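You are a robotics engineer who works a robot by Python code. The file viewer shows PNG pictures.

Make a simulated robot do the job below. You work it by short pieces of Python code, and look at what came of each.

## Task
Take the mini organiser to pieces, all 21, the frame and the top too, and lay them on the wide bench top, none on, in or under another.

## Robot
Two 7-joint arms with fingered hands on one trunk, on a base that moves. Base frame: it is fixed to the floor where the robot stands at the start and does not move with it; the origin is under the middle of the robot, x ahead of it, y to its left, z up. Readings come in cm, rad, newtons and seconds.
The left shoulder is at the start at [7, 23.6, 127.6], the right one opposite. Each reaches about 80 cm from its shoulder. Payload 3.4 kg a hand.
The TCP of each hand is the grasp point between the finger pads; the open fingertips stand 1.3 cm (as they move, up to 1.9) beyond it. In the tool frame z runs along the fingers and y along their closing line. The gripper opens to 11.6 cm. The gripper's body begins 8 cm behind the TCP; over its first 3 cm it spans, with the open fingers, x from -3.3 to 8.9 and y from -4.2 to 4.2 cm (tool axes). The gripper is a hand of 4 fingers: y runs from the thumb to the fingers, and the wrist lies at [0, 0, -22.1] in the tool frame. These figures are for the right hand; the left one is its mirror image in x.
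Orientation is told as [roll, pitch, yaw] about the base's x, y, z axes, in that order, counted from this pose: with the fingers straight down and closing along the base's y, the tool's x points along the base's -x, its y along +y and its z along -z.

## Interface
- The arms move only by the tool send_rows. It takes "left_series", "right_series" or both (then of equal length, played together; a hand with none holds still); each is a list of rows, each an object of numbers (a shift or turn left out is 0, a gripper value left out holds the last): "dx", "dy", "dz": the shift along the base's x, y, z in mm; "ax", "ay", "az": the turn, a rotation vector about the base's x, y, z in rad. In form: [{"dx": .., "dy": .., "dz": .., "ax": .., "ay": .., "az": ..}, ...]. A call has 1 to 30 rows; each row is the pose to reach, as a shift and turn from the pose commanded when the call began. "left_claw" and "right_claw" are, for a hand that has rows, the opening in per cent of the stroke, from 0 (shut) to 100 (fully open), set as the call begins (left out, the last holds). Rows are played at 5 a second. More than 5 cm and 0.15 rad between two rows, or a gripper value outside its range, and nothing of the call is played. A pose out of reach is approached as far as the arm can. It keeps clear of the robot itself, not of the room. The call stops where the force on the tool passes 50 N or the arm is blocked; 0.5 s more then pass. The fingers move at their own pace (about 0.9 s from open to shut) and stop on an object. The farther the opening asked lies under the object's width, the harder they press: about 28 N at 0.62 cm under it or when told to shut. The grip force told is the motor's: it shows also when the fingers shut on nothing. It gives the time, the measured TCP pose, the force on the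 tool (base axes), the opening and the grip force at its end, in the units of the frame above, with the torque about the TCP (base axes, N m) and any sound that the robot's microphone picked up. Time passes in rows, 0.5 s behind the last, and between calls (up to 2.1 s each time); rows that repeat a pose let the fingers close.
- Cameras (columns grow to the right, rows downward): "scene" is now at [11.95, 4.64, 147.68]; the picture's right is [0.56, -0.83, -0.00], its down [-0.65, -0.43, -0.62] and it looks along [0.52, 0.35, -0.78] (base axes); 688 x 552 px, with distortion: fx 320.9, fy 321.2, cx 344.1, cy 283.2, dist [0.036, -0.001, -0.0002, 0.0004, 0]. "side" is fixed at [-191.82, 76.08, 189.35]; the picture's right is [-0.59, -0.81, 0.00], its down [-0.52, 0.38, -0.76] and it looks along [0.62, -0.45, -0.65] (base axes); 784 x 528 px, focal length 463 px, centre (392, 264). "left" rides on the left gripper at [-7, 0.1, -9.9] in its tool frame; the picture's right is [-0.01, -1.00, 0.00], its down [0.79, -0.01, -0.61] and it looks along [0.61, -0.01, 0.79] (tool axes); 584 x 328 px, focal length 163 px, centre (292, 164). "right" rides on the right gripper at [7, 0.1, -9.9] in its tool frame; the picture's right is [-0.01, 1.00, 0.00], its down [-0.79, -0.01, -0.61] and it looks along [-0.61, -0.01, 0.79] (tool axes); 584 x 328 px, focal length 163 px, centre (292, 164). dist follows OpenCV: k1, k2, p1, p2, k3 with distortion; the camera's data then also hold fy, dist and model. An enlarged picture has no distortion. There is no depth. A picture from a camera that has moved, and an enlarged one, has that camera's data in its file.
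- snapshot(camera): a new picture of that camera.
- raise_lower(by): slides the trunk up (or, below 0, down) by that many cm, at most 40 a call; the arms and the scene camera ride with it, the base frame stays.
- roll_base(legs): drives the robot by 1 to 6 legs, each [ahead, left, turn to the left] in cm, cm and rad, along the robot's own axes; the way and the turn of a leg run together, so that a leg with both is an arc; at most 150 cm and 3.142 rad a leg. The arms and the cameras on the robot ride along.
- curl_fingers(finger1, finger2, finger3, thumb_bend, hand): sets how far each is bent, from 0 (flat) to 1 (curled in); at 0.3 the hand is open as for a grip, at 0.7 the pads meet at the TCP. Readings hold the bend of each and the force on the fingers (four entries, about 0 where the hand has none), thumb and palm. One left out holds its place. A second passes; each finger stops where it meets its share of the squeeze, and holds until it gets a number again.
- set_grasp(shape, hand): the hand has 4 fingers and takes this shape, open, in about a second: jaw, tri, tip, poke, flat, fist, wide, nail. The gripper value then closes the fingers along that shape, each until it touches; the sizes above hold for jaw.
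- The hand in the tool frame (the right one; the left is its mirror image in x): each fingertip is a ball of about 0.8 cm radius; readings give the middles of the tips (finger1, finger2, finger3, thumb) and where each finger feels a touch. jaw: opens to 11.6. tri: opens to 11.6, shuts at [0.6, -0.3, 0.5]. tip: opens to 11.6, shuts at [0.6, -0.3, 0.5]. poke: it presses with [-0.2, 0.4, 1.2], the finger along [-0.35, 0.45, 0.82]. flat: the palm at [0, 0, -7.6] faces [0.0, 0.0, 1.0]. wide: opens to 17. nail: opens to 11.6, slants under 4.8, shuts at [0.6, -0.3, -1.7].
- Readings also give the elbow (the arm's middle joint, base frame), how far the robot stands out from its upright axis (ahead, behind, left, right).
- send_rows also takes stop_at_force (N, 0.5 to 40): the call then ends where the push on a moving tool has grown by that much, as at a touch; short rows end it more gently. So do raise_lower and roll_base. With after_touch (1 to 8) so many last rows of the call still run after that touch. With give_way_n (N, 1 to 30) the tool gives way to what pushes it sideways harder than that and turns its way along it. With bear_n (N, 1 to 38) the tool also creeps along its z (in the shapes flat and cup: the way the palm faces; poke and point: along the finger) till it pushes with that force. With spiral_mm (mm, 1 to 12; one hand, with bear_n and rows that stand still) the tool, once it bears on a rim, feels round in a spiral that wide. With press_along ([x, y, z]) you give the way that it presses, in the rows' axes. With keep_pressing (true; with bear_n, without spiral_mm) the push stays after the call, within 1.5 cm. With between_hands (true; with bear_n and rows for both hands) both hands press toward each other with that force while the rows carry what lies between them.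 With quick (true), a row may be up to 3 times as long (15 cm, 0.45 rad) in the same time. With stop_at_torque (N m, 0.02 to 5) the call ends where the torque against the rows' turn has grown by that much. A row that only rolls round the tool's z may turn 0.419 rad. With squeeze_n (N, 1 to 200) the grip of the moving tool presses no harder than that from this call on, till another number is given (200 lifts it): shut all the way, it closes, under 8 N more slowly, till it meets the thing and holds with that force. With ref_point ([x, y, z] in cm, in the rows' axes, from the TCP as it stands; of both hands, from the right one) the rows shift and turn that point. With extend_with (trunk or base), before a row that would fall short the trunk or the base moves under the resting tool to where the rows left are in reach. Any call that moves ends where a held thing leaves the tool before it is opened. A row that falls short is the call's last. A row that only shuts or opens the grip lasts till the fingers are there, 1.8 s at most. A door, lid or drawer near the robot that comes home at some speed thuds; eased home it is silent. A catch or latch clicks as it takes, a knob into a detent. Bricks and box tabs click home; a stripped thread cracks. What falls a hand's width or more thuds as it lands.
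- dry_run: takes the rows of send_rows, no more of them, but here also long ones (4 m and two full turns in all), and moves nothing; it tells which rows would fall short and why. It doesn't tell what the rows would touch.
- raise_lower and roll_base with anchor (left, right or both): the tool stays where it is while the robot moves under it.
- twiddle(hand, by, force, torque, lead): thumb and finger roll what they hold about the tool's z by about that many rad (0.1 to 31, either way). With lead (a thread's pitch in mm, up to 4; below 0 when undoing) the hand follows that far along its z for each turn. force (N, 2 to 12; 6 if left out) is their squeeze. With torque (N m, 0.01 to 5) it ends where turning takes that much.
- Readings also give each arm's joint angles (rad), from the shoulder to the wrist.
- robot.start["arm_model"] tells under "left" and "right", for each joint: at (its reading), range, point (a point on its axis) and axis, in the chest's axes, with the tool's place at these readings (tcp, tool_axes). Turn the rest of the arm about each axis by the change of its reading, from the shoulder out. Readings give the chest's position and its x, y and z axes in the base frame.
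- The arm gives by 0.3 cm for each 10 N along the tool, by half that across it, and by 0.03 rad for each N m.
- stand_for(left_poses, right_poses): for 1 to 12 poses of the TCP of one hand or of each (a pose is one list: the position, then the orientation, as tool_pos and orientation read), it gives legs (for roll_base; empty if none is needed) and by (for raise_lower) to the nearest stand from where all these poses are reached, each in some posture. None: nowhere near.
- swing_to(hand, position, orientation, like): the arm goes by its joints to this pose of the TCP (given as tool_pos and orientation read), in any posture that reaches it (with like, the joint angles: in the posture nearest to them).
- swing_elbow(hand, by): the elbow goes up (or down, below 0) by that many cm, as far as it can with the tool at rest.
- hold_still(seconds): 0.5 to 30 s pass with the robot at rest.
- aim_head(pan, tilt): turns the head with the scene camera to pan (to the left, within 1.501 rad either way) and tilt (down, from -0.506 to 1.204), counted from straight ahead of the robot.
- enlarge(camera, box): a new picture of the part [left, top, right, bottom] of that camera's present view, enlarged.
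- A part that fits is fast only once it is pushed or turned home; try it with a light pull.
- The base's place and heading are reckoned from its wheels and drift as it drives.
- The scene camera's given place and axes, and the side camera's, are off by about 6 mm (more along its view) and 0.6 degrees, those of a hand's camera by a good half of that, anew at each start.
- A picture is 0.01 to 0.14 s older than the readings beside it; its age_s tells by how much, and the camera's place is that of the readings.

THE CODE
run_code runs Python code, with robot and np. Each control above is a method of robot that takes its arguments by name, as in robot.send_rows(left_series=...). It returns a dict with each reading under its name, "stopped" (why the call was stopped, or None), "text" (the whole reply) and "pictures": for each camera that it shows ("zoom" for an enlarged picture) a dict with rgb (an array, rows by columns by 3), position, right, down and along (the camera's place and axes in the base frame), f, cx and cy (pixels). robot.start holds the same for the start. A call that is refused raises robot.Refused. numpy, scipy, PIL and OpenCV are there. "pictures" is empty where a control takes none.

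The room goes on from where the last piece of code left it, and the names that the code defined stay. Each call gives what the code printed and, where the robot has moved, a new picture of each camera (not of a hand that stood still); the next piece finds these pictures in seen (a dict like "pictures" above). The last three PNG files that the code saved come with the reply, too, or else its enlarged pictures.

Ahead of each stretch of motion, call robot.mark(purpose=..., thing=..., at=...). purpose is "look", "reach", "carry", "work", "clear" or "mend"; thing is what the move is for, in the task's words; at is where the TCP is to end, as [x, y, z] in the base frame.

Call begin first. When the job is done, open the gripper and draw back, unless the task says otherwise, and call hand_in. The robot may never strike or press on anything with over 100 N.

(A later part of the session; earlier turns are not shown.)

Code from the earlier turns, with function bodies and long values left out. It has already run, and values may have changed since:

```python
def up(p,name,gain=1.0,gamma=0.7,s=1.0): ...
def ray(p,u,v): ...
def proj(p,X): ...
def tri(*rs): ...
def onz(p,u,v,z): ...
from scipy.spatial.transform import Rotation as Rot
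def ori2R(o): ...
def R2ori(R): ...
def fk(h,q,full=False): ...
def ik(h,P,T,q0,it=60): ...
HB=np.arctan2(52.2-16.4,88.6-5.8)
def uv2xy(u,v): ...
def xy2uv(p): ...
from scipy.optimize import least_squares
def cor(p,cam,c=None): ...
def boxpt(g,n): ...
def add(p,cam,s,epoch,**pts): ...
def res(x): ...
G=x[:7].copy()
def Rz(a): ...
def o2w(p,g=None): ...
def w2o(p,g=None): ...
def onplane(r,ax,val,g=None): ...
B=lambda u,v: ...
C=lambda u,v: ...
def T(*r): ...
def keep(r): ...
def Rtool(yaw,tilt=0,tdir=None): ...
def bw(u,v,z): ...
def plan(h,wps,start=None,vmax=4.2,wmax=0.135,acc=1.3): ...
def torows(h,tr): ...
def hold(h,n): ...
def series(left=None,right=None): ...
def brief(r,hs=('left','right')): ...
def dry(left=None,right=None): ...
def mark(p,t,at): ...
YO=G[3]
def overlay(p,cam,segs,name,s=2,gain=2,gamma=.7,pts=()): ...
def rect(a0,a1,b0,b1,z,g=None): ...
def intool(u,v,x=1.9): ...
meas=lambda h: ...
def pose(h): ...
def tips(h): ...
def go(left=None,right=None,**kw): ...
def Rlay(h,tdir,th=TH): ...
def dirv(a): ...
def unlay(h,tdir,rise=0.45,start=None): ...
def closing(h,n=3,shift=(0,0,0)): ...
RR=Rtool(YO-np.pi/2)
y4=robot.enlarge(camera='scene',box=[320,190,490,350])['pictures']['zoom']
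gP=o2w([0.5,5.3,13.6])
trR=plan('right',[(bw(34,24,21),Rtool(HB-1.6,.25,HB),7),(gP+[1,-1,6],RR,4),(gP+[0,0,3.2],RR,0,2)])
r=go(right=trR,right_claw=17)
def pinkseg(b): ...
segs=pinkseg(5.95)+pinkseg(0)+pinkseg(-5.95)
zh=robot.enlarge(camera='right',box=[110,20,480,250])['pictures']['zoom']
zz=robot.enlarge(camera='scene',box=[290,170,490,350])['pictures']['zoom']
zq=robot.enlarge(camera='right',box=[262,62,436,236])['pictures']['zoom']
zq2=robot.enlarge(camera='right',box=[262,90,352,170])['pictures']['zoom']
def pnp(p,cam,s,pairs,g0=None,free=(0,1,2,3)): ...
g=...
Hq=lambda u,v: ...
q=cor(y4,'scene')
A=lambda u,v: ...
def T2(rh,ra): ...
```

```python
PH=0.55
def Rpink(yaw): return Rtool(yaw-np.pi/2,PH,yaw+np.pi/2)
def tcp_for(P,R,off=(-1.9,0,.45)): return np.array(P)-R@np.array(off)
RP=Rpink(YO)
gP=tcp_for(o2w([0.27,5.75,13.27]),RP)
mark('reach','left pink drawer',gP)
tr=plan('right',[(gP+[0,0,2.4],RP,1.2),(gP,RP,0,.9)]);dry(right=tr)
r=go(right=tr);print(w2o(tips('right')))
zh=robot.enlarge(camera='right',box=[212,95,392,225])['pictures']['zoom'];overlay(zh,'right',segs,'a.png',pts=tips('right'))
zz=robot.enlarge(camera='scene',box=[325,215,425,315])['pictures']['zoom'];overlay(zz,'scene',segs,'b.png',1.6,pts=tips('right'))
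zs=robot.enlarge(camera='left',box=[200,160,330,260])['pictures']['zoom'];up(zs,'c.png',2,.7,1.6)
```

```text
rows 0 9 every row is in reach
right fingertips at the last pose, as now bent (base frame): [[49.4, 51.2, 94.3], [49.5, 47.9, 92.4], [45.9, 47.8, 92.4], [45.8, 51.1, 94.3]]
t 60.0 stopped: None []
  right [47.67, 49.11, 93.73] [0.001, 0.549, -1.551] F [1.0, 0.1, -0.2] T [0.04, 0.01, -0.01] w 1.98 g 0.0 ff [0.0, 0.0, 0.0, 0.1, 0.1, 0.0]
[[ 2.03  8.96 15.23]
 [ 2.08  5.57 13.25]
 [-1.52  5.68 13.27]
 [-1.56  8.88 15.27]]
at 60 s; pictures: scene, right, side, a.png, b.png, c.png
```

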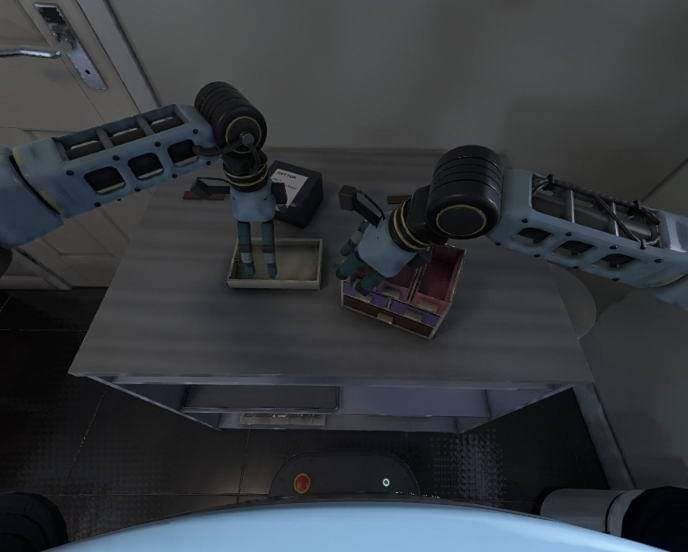

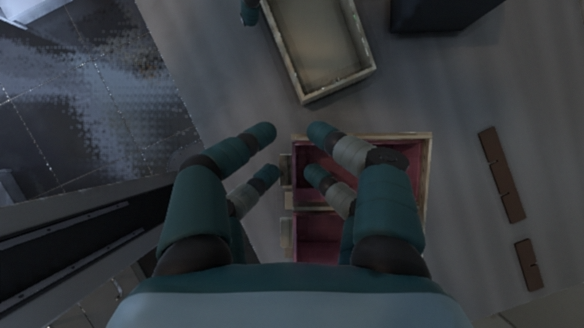

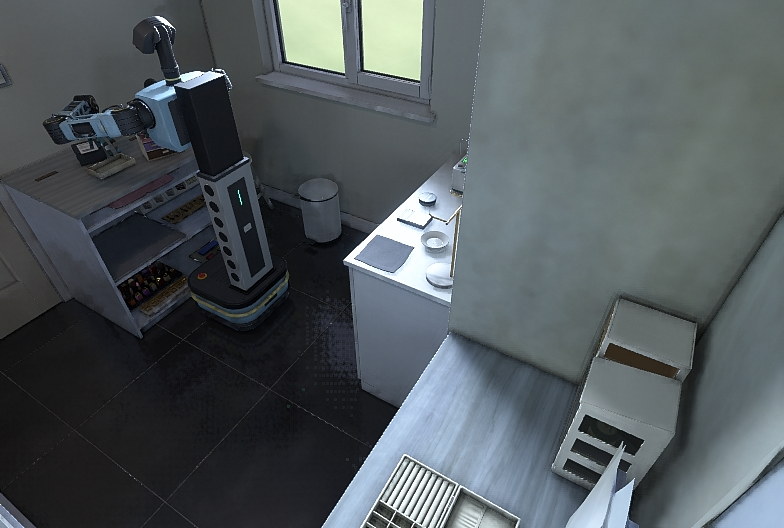

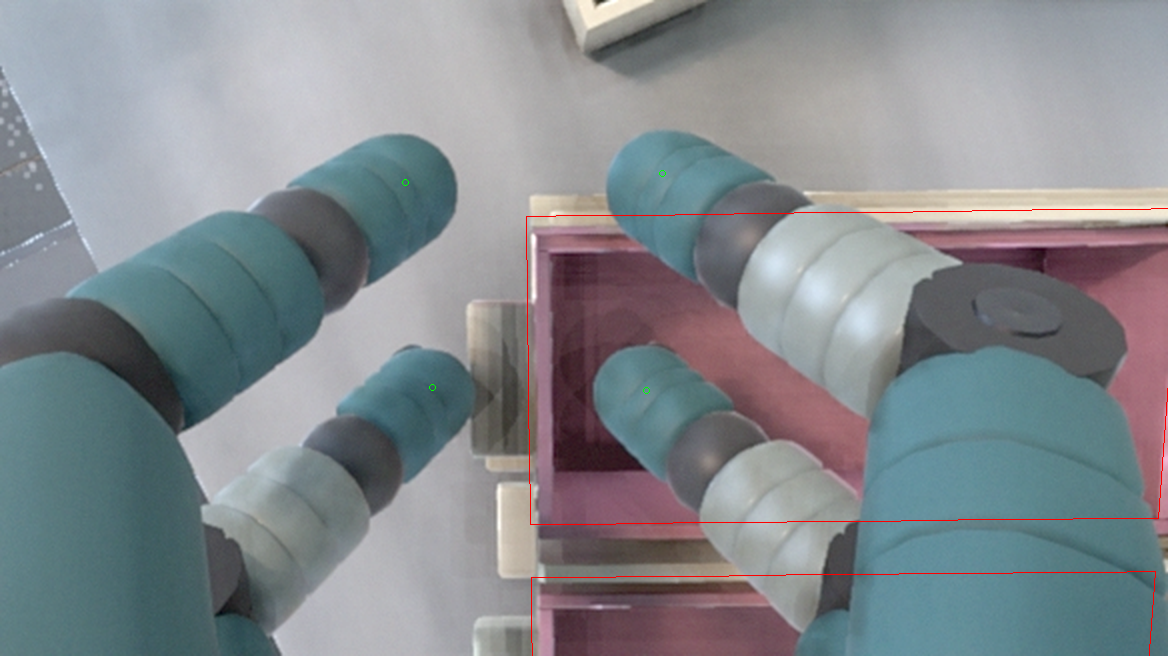

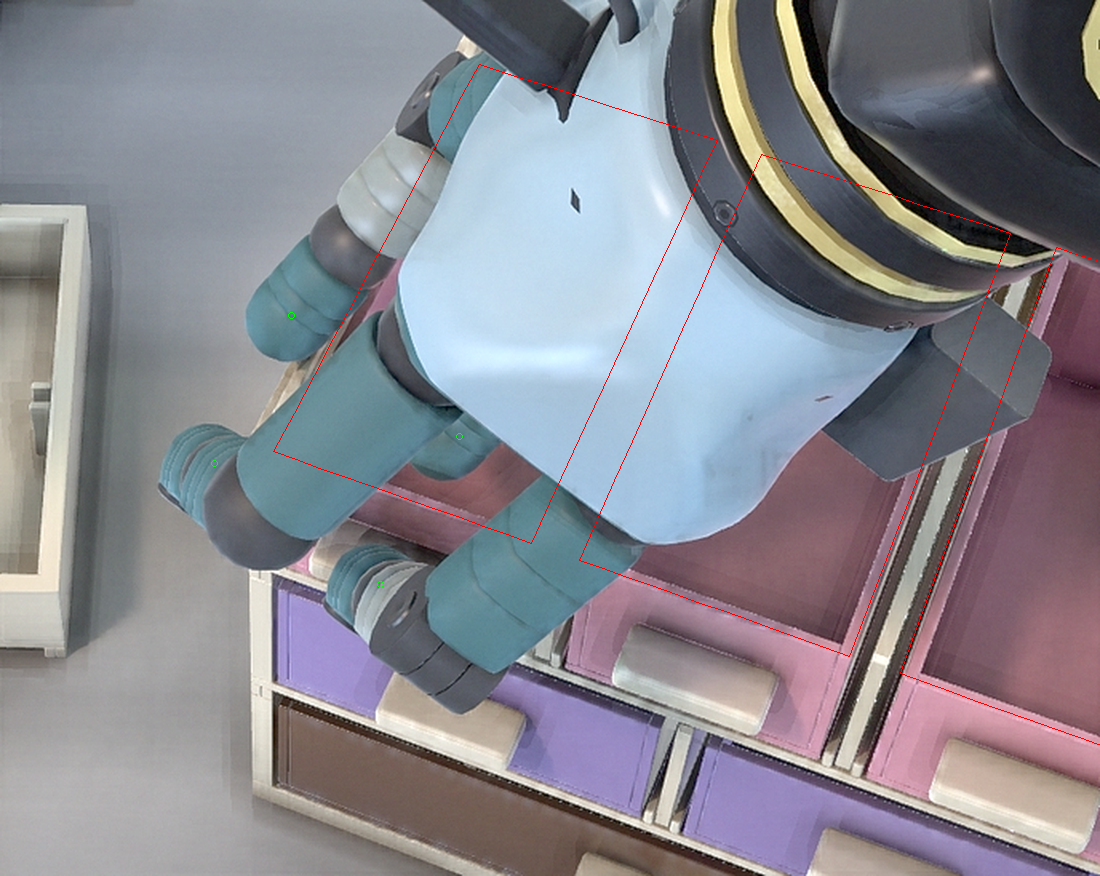

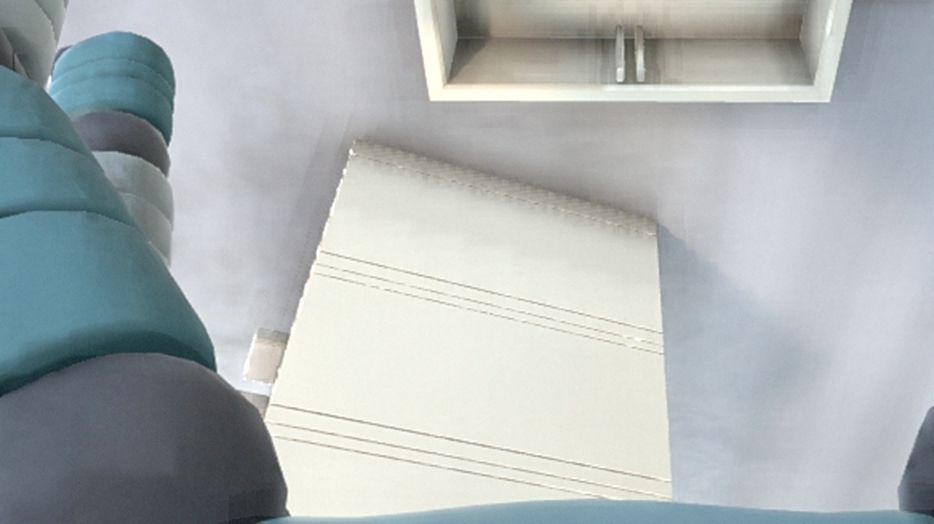

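```python
c,st=closing('right',3,(0.1,0,0))
pP=tcp_for(bw(3.0,4.3,3.4),Rpink(HB))
mark('carry','left pink drawer',pP)
r=go(right=c+plan('right',[(st[0]+[-.2,0,5.8],None,0,1.2)],start=st),right_claw=0,squeeze_n=22);print(r['right_fingertips'],r.get('right_touch'))
zh=robot.enlarge(camera='right',box=[232,95,472,245])['pictures']['zoom'];up(zh,'a.png',2,.7,2)
zs=robot.enlarge(camera='side',box=[115,100,195,170])['pictures']['zoom'];up(zs,'c.png',2,.7,1.2)
```

```text
t 62.4 stopped: None []
  right [47.47, 49.18, 99.71] [0.001, 0.549, -1.553] F [0.8, -0.5, 0.4] T [0.02, 0.04, -0.02] w 0.09 g 22.0 ff [0.1, 18.9, 21.6, 0.0, 0.1, 0.0]
[[1.92, 0.44, 0.29], [-1.88, 0.32, 0.22], [-1.94, -0.95, 0.51], [1.9, -0.48, 0.28]] [None, [-1.89, -0.28, 0.55], [-1.95, -0.58, 0.53], None]
at 62 s; pictures: scene, right, side, a.png, c.png
```

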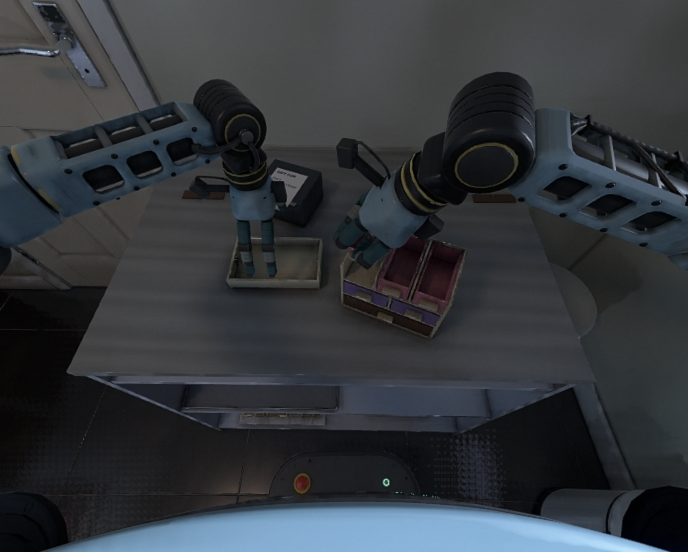

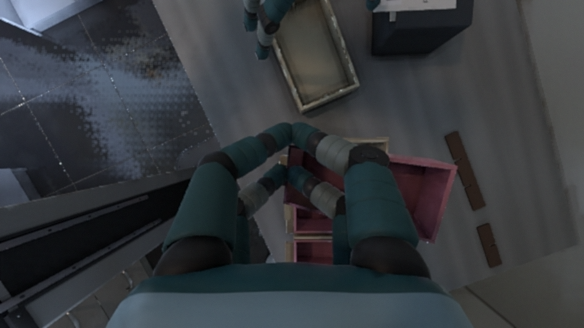

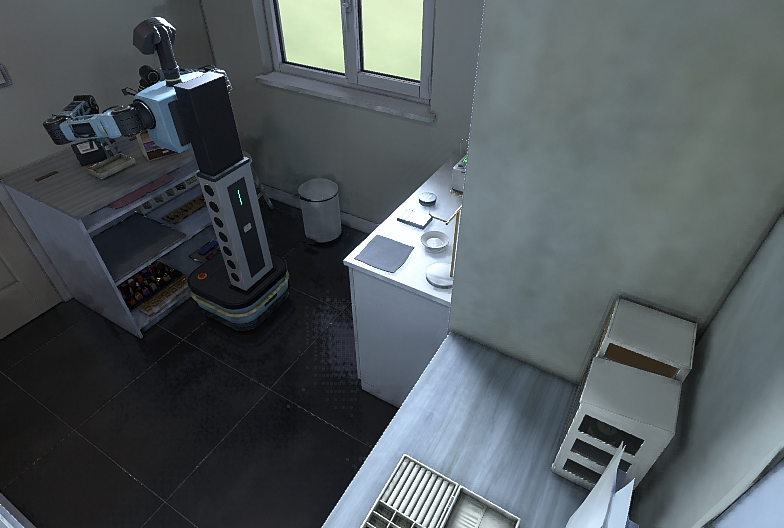

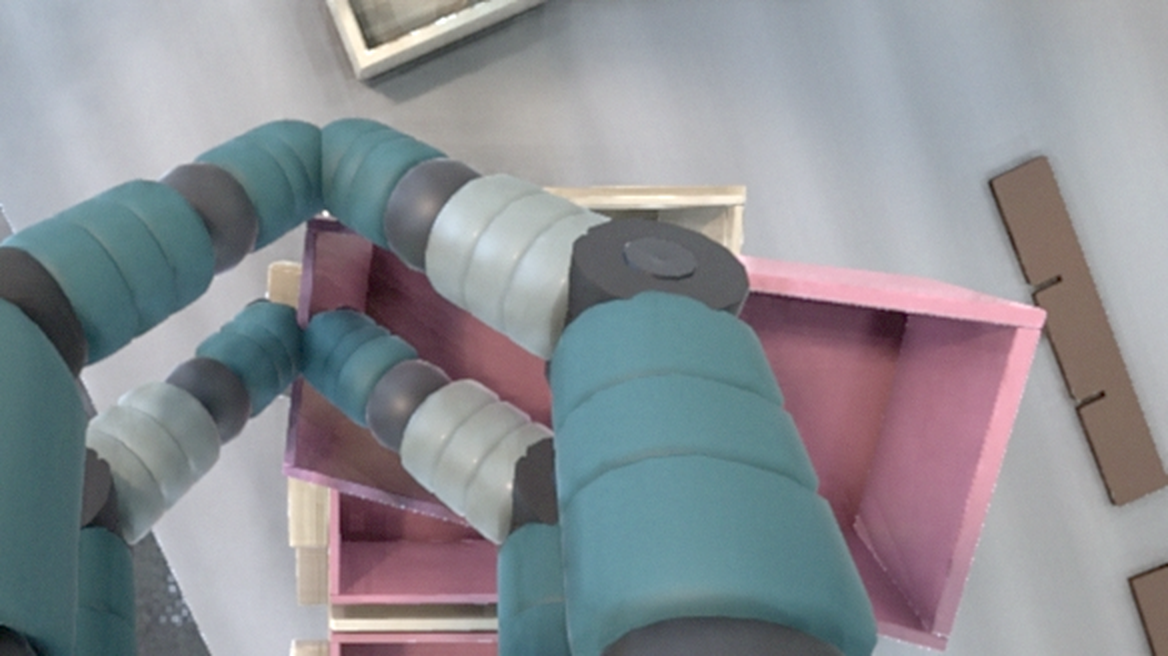

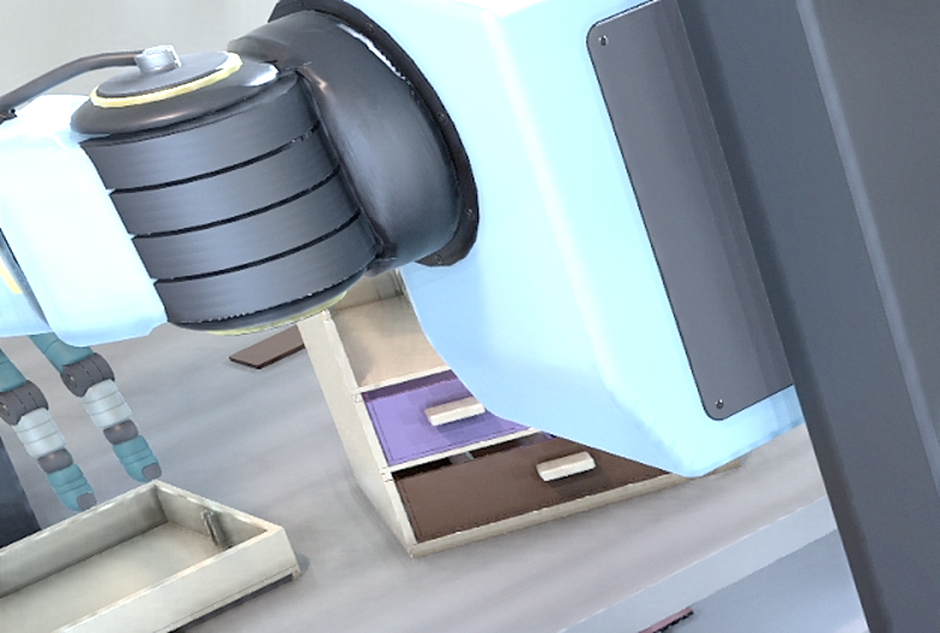

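```python
def pnp6(p,cam,s,pairs,t0,R0_=None):
    q=cor(p,cam);uv=np.array([a for a,b in pairs],float)/s;X=np.array([b for a,b in pairs],float)
    R0_=Rz(YO) if R0_ is None else R0_
    def f(x): return (proj(q,X@(Rot.from_rotvec(x[3:]).as_matrix()@R0_).T+x[:3])-uv).ravel()*s
    so=least_squares(f,np.r_[t0,0,0,0]);Rm=Rot.from_rotvec(so.x[3:]).as_matrix()@R0_
    print('pose',so.x[:3],'rpy',np.round(Rot.from_matrix(Rm).as_euler('xyz'),3),'res',np.round(so.fun,1));return so.x[:3],Rm
t,Rd=pnp6(zh,'right',2,[((308,219),(0,2.52,0)),((283,468),(0,-2.52,0)),((1046,313),(10.4,2.52,0)),((944,649),(10.4,-2.52,0)),((906,313),(10.13,2.25,-3.45)),((855,522),(10.13,-2.25,-3.45))],o2w([0,5.9,19.5]))
print((tips('right')-t)@Rd)
pm,Rm=meas('right');print('in tool',(t-pm)@Rm)
```

```text
pose [47.27 47.73 98.52] rpy [ 0.07 -0.36 -0.13] res [  6.   -4.3   3.1   6.8  -2.7  -0.5  -1.7   5.    3.2 -15.5  -6.5   8.4]
[[ 0.86  3.42  1.5 ]
 [ 0.52  0.02 -0.18]
 [-0.77 -0.05  0.01]
 [ 0.01  3.29  1.83]]
in tool [-1.85 -0.23  0.26]
at 62 s; pictures: none, as the robot has not moved
```

```python
za=robot.enlarge(camera='right',box=[262,130,352,210])['pictures']['zoom']
r=keep(robot.hold_still(seconds=1.0));print(r['right_fingertips'],r.get('right_touch'),r['right_force'],r['right_torque'])
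zh2=robot.enlarge(camera='right',box=[232,95,472,245])['pictures']['zoom']
zb_=robot.enlarge(camera='right',box=[262,130,352,210])['pictures']['zoom']
up(zh2,'a.png',2,.7,2);up(zb_,'b.png',2,.7,2)
zz=robot.enlarge(camera='scene',box=[320,195,420,295])['pictures']['zoom'];up(zz,'c.png',2.5,.7,1.4)
```

```text
[[1.92, 0.44, 0.29], [-1.88, 0.32, 0.22], [-1.94, -0.95, 0.51], [1.9, -0.48, 0.28]] [None, [-1.96, -0.26, 0.39], [-1.9, -0.67, 0.41], None] [0.0, -0.7, -0.8] [0.04, -0.01, 0.0]
at 63 s; pictures: scene, side, a.png, b.png, c.png
```

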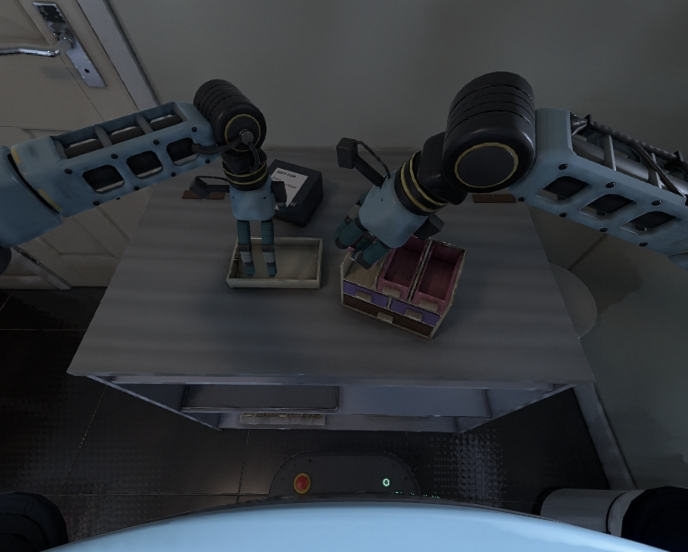

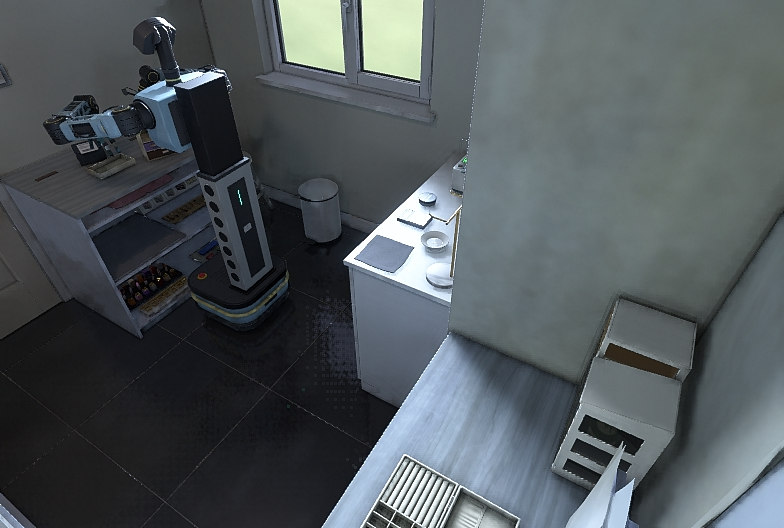

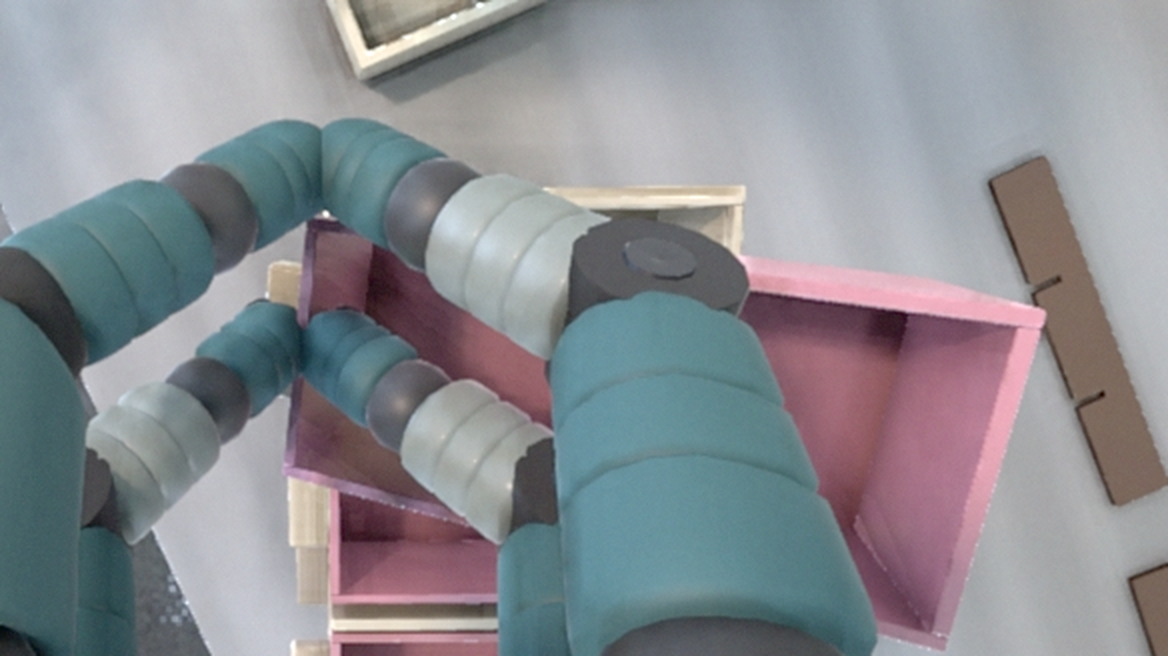

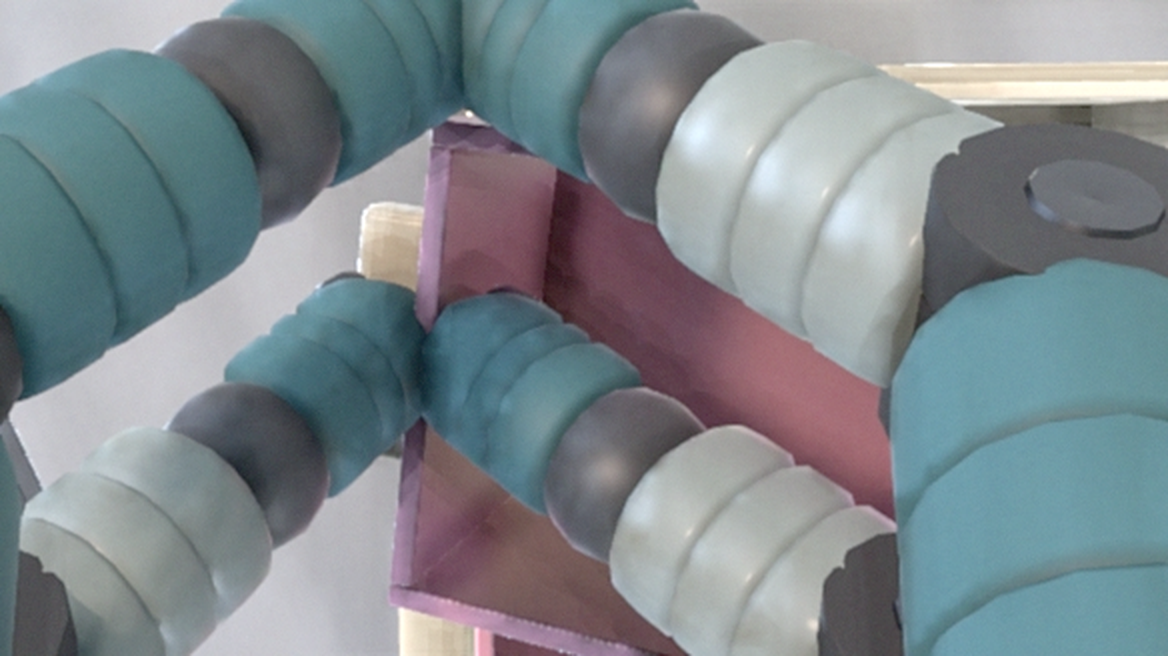

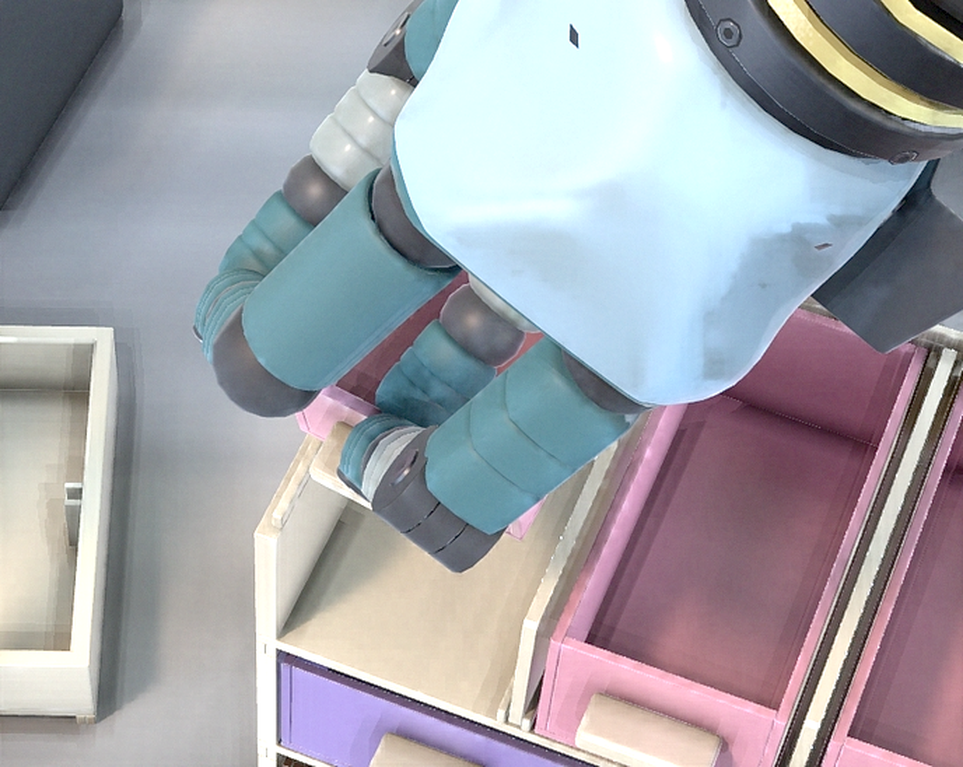

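```python
t,Rd=pnp6(zh2,'right',2,[((308,219),(0,2.52,0)),((283,468),(0,-2.52,0)),((1046,313),(10.4,2.52,0)),((944,649),(10.4,-2.52,0)),((855,522),(10.13,-2.25,-3.45)),((268,263),(-1.1,1.35,-1.25))],o2w([0,5.9,19.5]))
print((tips('right')-t)@Rd)
pm,Rm=meas('right');t_in=(t-pm)@Rm;R_in=Rm.T@Rd
def hand_for(P,Robj,t_in,R_in): Rh=Robj@R_in.T;return np.array(P)-Rh@t_in,Rh
pe,Re=hand_for(bw(3.2,4.4,3.8+1.0),Rz(HB),t_in,R_in);print(pe,R2ori(Re))
pmid,Rmid=hand_for(bw(5.5,14,20.0),Rz(HB-.1),t_in,R_in)
tr=plan('right',[(pmid,Rmid,6),(pe+[0,0,4],Re,3),(pe,Re,0,1.2)],vmax=3.0,wmax=.1,acc=.7);dry(right=tr)
for p,R in tr[::2]:
    c=np.array([[a,b,-3.8] for a in(0,10.4) for b in(-2.5,2.5)])@(R@R_in).T+p+R@t_in;o=w2o(c);print(np.round(o[:,1].max(),1),np.round(o[:,2].min(),1),end=' | ')
```

```text
pose [47.16 47.71 98.54] rpy [ 0.12 -0.38 -0.12] res [-3.9 -3.1  1.4  5.8  1.9 -3.5 -3.4  2.9 -2.5 -1.1  7.6 -0. ]
[[ 1.01  3.51  1.27]
 [ 0.61  0.05 -0.24]
 [-0.67 -0.   -0.02]
 [ 0.17  3.41  1.62]]
[53.26 12.82 84.66] [-0.43  0.44 -1.26]
rows 0 20 every row is in reach
right fingertips at the last pose, as now bent (base frame): [[53.0, 14.8, 85.0], [53.9, 11.4, 83.6], [52.8, 10.9, 83.8], [52.2, 14.3, 85.4]]
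7.6 15.6 | 4.1 15.6 | -1.4 15.8 | -6.5 15.9 | -11.6 16.0 | -16.6 14.4 | -20.5 10.5 | -23.6 6.5 | -24.7 3.8 | -24.9 1.5 |
at 63 s; pictures: scene, side
```

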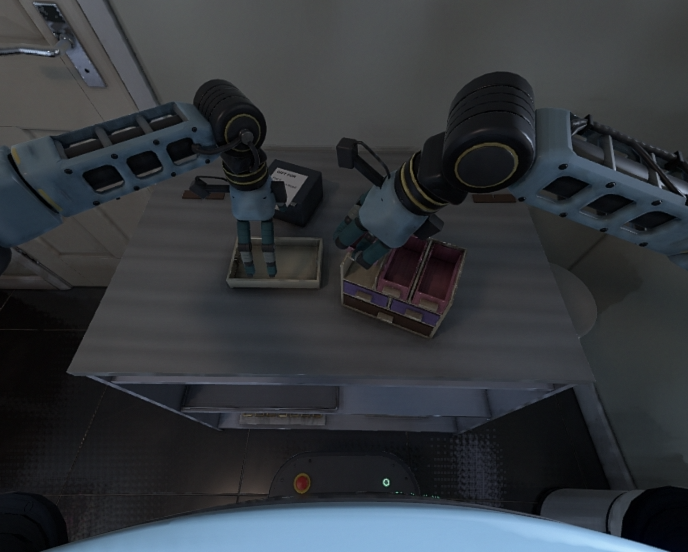

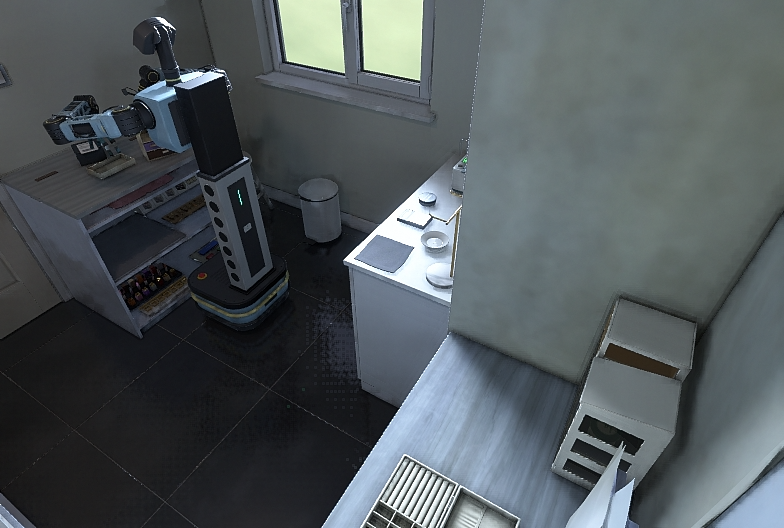

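```python
mark('carry','left pink drawer',pe-[0,0,1])
r=go(right=tr);print(r['right_fingertips'])
if r['stopped'] is None and r['right_finger forces'][1]>10:
    r=go(right=plan('right',[(pe-[0,0,1.3],Re,0,.3)]),stop_at_force=2)
zh=robot.enlarge(camera='right',box=[232,95,472,245])['pictures']['zoom'];up(zh,'a.png',2,.7,2)
zz=robot.enlarge(camera='scene',box=[480,260,620,400])['pictures']['zoom'];up(zz,'c.png',2.5,.7,1.4)
```

```text
t 68.5 stopped: None []
  right [53.26, 12.89, 84.63] [-0.435, 0.439, -1.253] F [-0.2, -0.3, 0.0] T [-0.02, 0.04, -0.04] w 0.09 g 21.8 ff [0.0, 19.2, 22.1, 0.0, 0.0, 0.1]
[[1.92, 0.44, 0.29], [-1.88, 0.32, 0.22], [-1.94, -0.95, 0.51], [1.9, -0.48, 0.28]]
t 70.3 stopped: None []
  right [53.37, 12.73, 83.27] [-0.432, 0.44, -1.252] F [0.6, -0.6, 1.5] T [0.06, -0.06, 0.01] w 0.12 g 22.1 ff [0.0, 21.0, 21.6, 0.0, 0.0, 0.0]
at 70 s; pictures: scene, right, side, a.png, c.png
```

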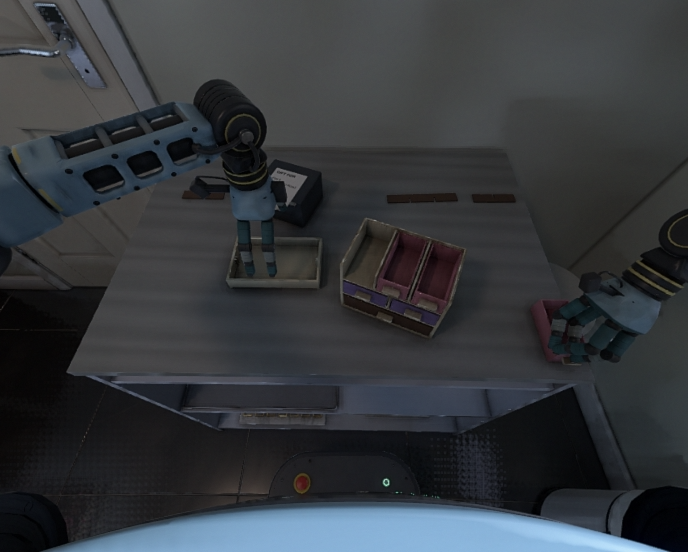

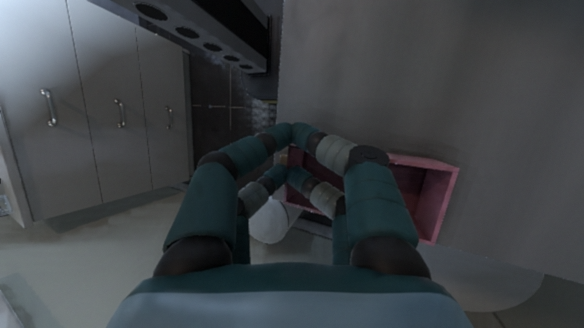

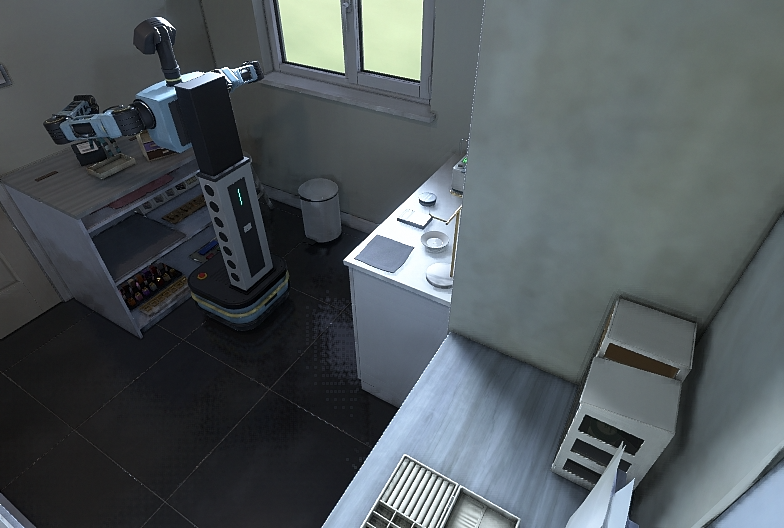

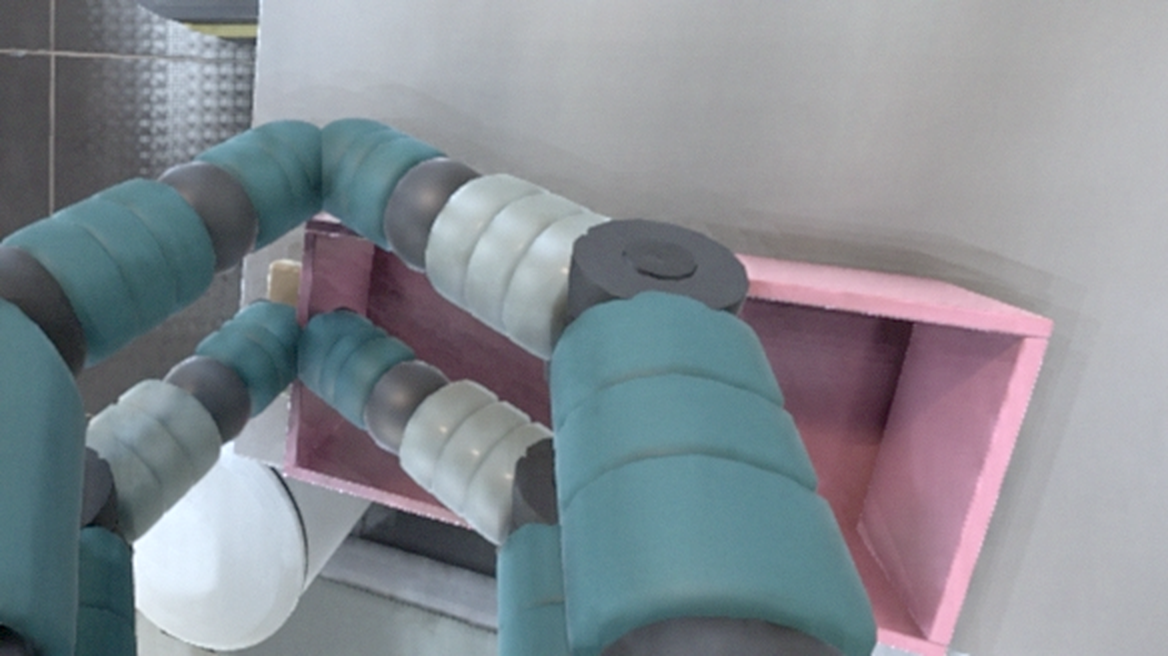

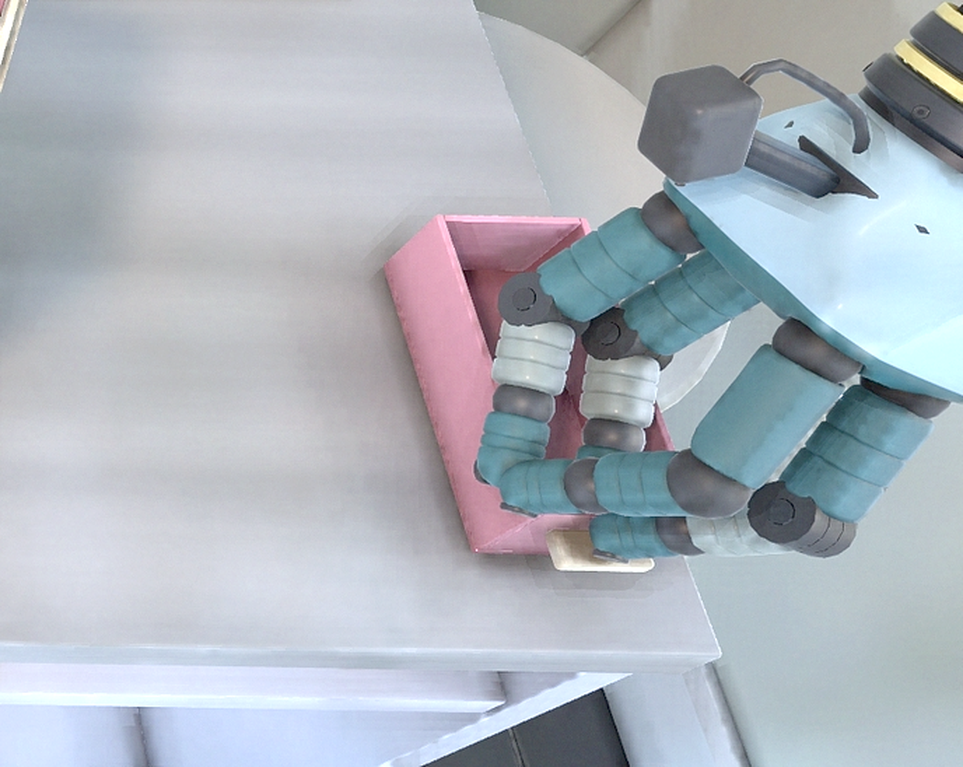

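```python
p,R=pose('right')
mark('clear','left pink drawer',p+[0,0,4])
r=go(right=[(p+[0,0,.15],R)]+plan('right',[(p+[0,0,4],None,0,2)],start=(p+[0,0,.15],R)),right_claw=9)
gM=o2w([-0.25,2.3,12.67]);mark('reach','middle pink drawer',gM)
tr=plan('right',[(bw(4,12,19.5),Rtool(YO-1.45,.25,YO+np.pi/2),7),(gM+[0,-1,6],RR,3),(gM+[0,0,3.8],RR,0,2)]);dry(right=tr)
r=go(right=tr,right_claw=28);print(w2o(tips('right')))
zh=robot.enlarge(camera='right',box=[212,60,442,235])['pictures']['zoom'];overlay(zh,'right',segs+rect(0,11,-9,9,13.77),'a.png',2.5,pts=tips('right'))
zz=robot.enlarge(camera='scene',box=[480,260,620,400])['pictures']['zoom'];up(zz,'c.png',2.5,.7,1.2)
```

```text
code11:35: RuntimeWarning: divide by zero encountered in divide
  t=np.r_[0,np.cumsum(ds/(.5*(v[1:]+v[:-1])))];N=max(1,int(np.ceil(t[-1])))
Traceback (most recent call last):
  File "code35", line 3, in <module>
    r=go(right=[(p+[0,0,.15],R)]+plan('right',[(p+[0,0,4],None,0,2)],start=(p+[0,0,.15],R)),right_claw=9)
                                 ~~~~^^^^^^^^^^^^^^^^^^^^^^^^^^^^^^^^^^^^^^^^^^^^^^^^^^^^^^
  File "code11", line 35, in plan
    t=np.r_[0,np.cumsum(ds/(.5*(v[1:]+v[:-1])))];N=max(1,int(np.ceil(t[-1])))
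                                                         ~~~^^^^^^^^^^^^^^^^
OverflowError: cannot convert float infinity to integer
at 70 s; pictures: none, as the robot has not moved
```

```python
_plan=plan
def plan(h,wps,**kw):
    return _plan(h,[tuple(w[:2])+tuple(float(x) for x in w[2:]) for w in wps],**kw)
p,R=pose('right')
mark('clear','left pink drawer',p+[0,0,4])
r=go(right=[(p+[0,0,.15],R)]+plan('right',[(p+[0,0,4],None,0,2)],start=(p+[0,0,.15],R)),right_claw=9)
gM=o2w([-0.25,2.3,12.67]);mark('reach','middle pink drawer',gM)
tr=plan('right',[(bw(4,12,19.5),Rtool(YO-1.45,.25,YO+np.pi/2),7),(gM+[0,-1,6],RR,3),(gM+[0,0,3.8],RR,0,2)]);dry(right=tr)
print(np.round([w2o(p) for p,R in tr],1).tolist())
r=go(right=tr,right_claw=28);print(w2o(tips('right')))
zh=robot.enlarge(camera='right',box=[212,60,442,235])['pictures']['zoom'];overlay(zh,'right',segs+rect(0,11,-9,9,13.77),'a.png',2.5,pts=tips('right'))
zz=robot.enlarge(camera='scene',box=[480,260,620,400])['pictures']['zoom'];up(zz,'c.png',2.5,.7,1.2)
```

```text
t 71.9 stopped: None []
  right [53.26, 12.87, 87.55] [-0.432, 0.44, -1.253] F [0.7, 0.3, -0.2] T [-0.02, 0.0, -0.02] w 1.09 g 0.0 ff [0.0, 0.0, 0.1, 0.0, 0.0, 0.1]
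rows 0 14 every row is in reach
right fingertips at the last pose, as now bent (base frame): [[48.5, 46.4, 95.1], [48.7, 42.6, 95.0], [46.0, 42.5, 95.0], [45.9, 46.3, 95.1]]
[[5.0, -29.1, 9.0], [4.7, -28.4, 10.2], [4.4, -27.4, 12.2], [3.9, -26.2, 14.7], [3.4, -24.5, 17.0], [2.8, -21.2, 18.8], [2.2, -17.4, 19.2], [1.7, -13.4, 19.1], [1.2, -9.5, 19.0], [0.6, -5.7, 18.9], [0.2, -2.0, 18.8], [-0.2, 0.6, 18.4], [-0.2, 1.9, 17.2], [-0.3, 2.3, 16.5]]
t 76.0 stopped: None []
  right [47.08, 44.36, 95.54] [-0.002, 0.001, -1.551] F [0.6, 0.3, 0.1] T [0.01, 0.0, 0.02] w 3.28 g 0.0 ff [0.0, 0.0, 0.0, 0.0, 0.1, 0.1]
[[ 2.06  4.22 16.08]
 [ 1.97  0.33 15.98]
 [-2.8   0.34 15.95]
 [-2.83  4.08 16.13]]
at 76 s; pictures: scene, right, side, a.png, c.png
```

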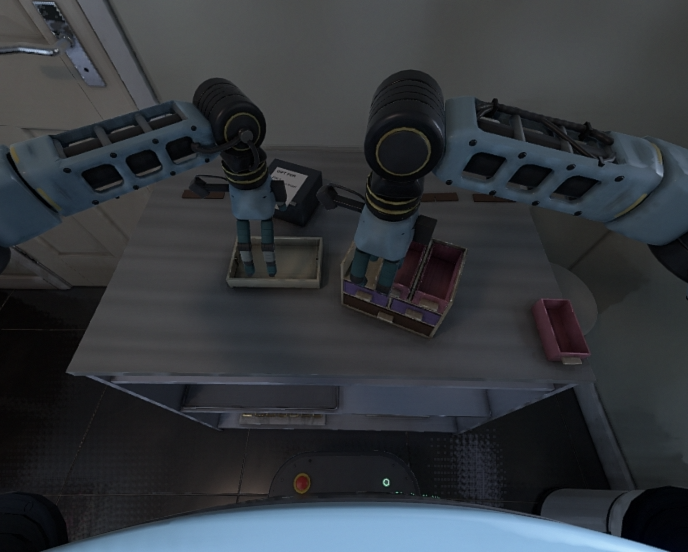

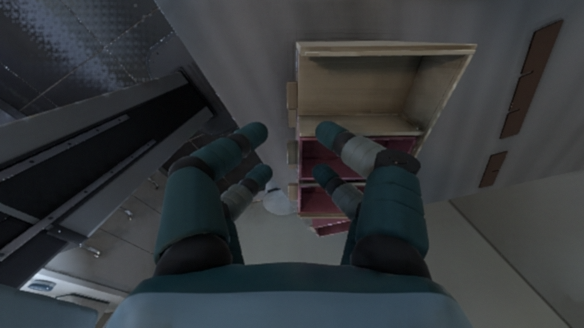

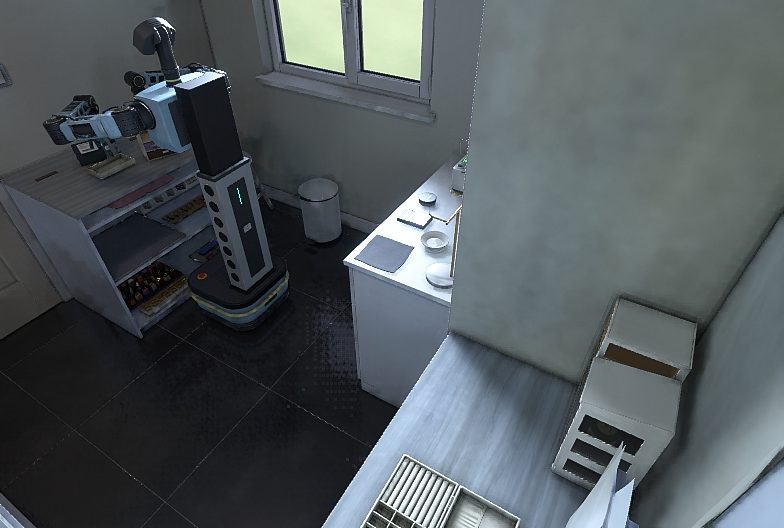

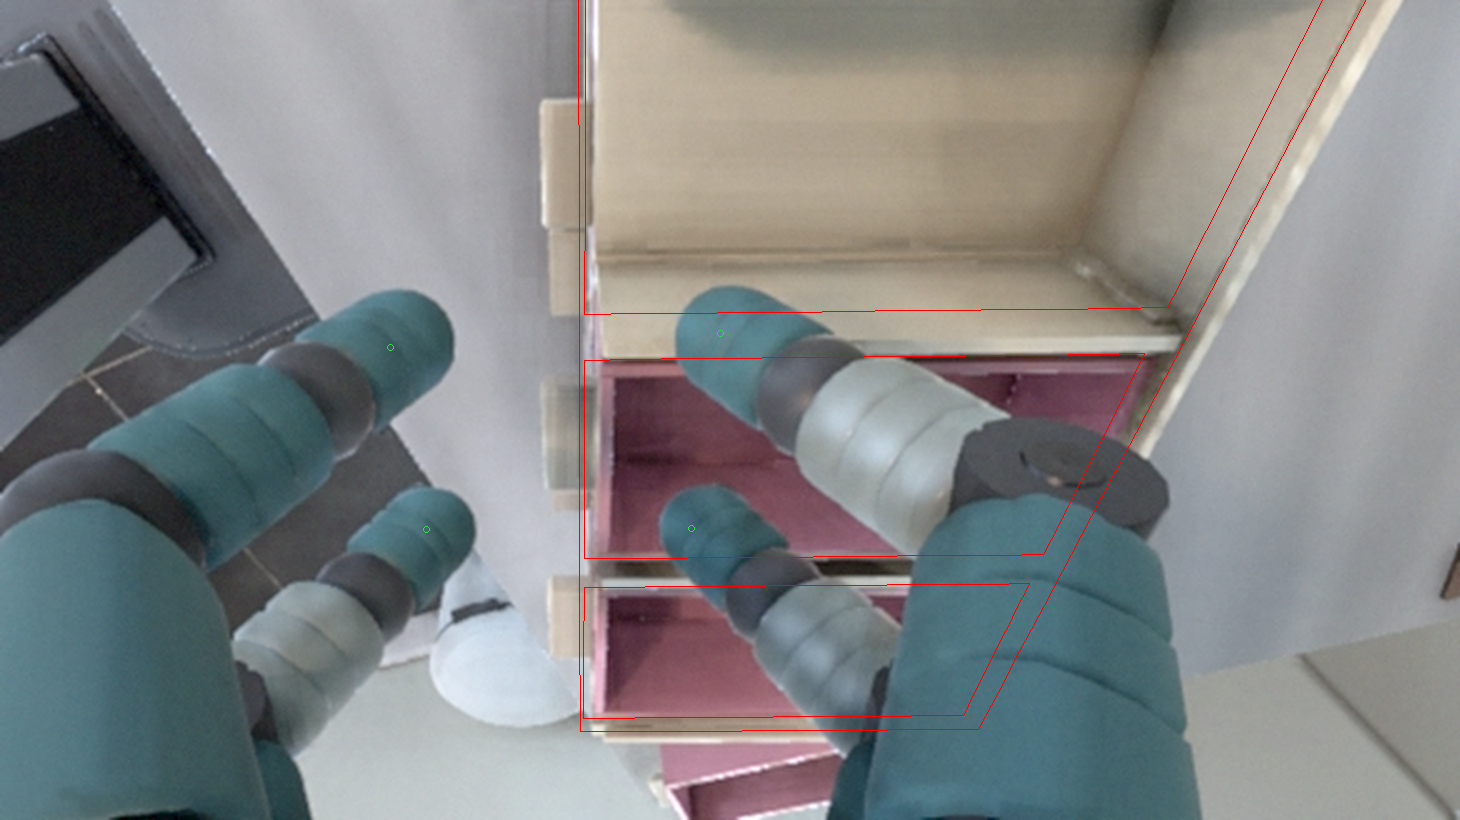

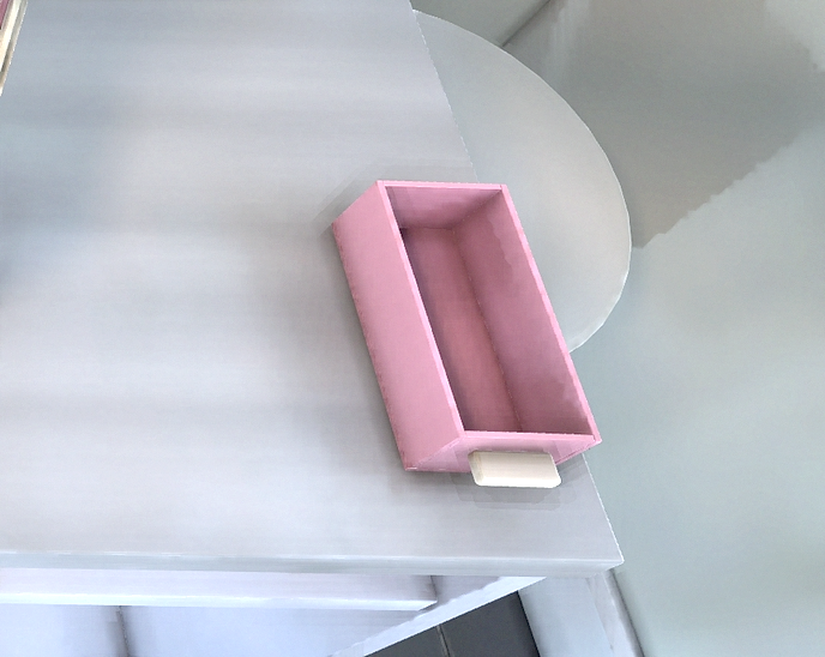

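```python
q=cor(zz,'scene');print('pink1',[xy2uv(onz(q,u/1.2,v/1.2,82.85)) for u,v in[(377,181),(507,184),(460,437),(601,440)]])
gM=o2w([-0.17,2.3,12.67]);mark('reach','middle pink drawer',gM)
r=go(right=plan('right',[(gM,RR,0,1.2)]),stop_at_force=4);print(w2o(tips('right')))
if r['stopped'] is None:
    c,st=closing('right',3)
    mark('carry','middle pink drawer',bw(3,13.7,2.8))
    r=go(right=c+plan('right',[(st[0]+[-.2,0,5.8],None,0,1.2)],start=st),right_claw=0,squeeze_n=12);print(r['right_fingertips'],r.get('right_touch'))
zh=robot.enlarge(camera='right',box=[232,95,472,245])['pictures']['zoom'];up(zh,'a.png',2,.7,2)
zz=robot.enlarge(camera='scene',box=[330,195,480,335])['pictures']['zoom'];up(zz,'c.png',2.5,.7,1.4)
```

```text
pink1 [array([13.71,  6.96]), array([13.68,  1.95]), array([3.32, 7.13]), array([3.32, 2.19])]
t 78.2 stopped: None []
  right [47.4, 44.34, 91.73] [-0.002, 0.001, -1.553] F [-0.5, 0.1, -0.4] T [-0.03, 0.0, -0.01] w 3.28 g 0.3 ff [0.0, 0.0, 0.1, 0.0, 0.1, 0.0]
[[ 2.38  4.19 12.27]
 [ 2.29  0.3  12.17]
 [-2.48  0.31 12.14]
 [-2.51  4.05 12.32]]
t 85.3 stopped: None []
  right [47.22, 44.45, 97.33] [-0.002, 0.001, -1.551] F [-0.5, -0.1, -0.5] T [0.01, 0.01, -0.03] w 0.64 g 11.8 ff [0.1, 10.6, 10.6, 0.0, 0.1, 0.0]
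[[1.85, 0.63, 0.29], [-1.86, 1.21, 0.48], [-1.94, -1.3, 0.41], [1.88, -0.43, 0.28]] [None, [-1.93, 0.75, 0.22], [-1.9, -0.68, 0.41], None]
at 87 s; pictures: scene, right, side, a.png, c.png
```

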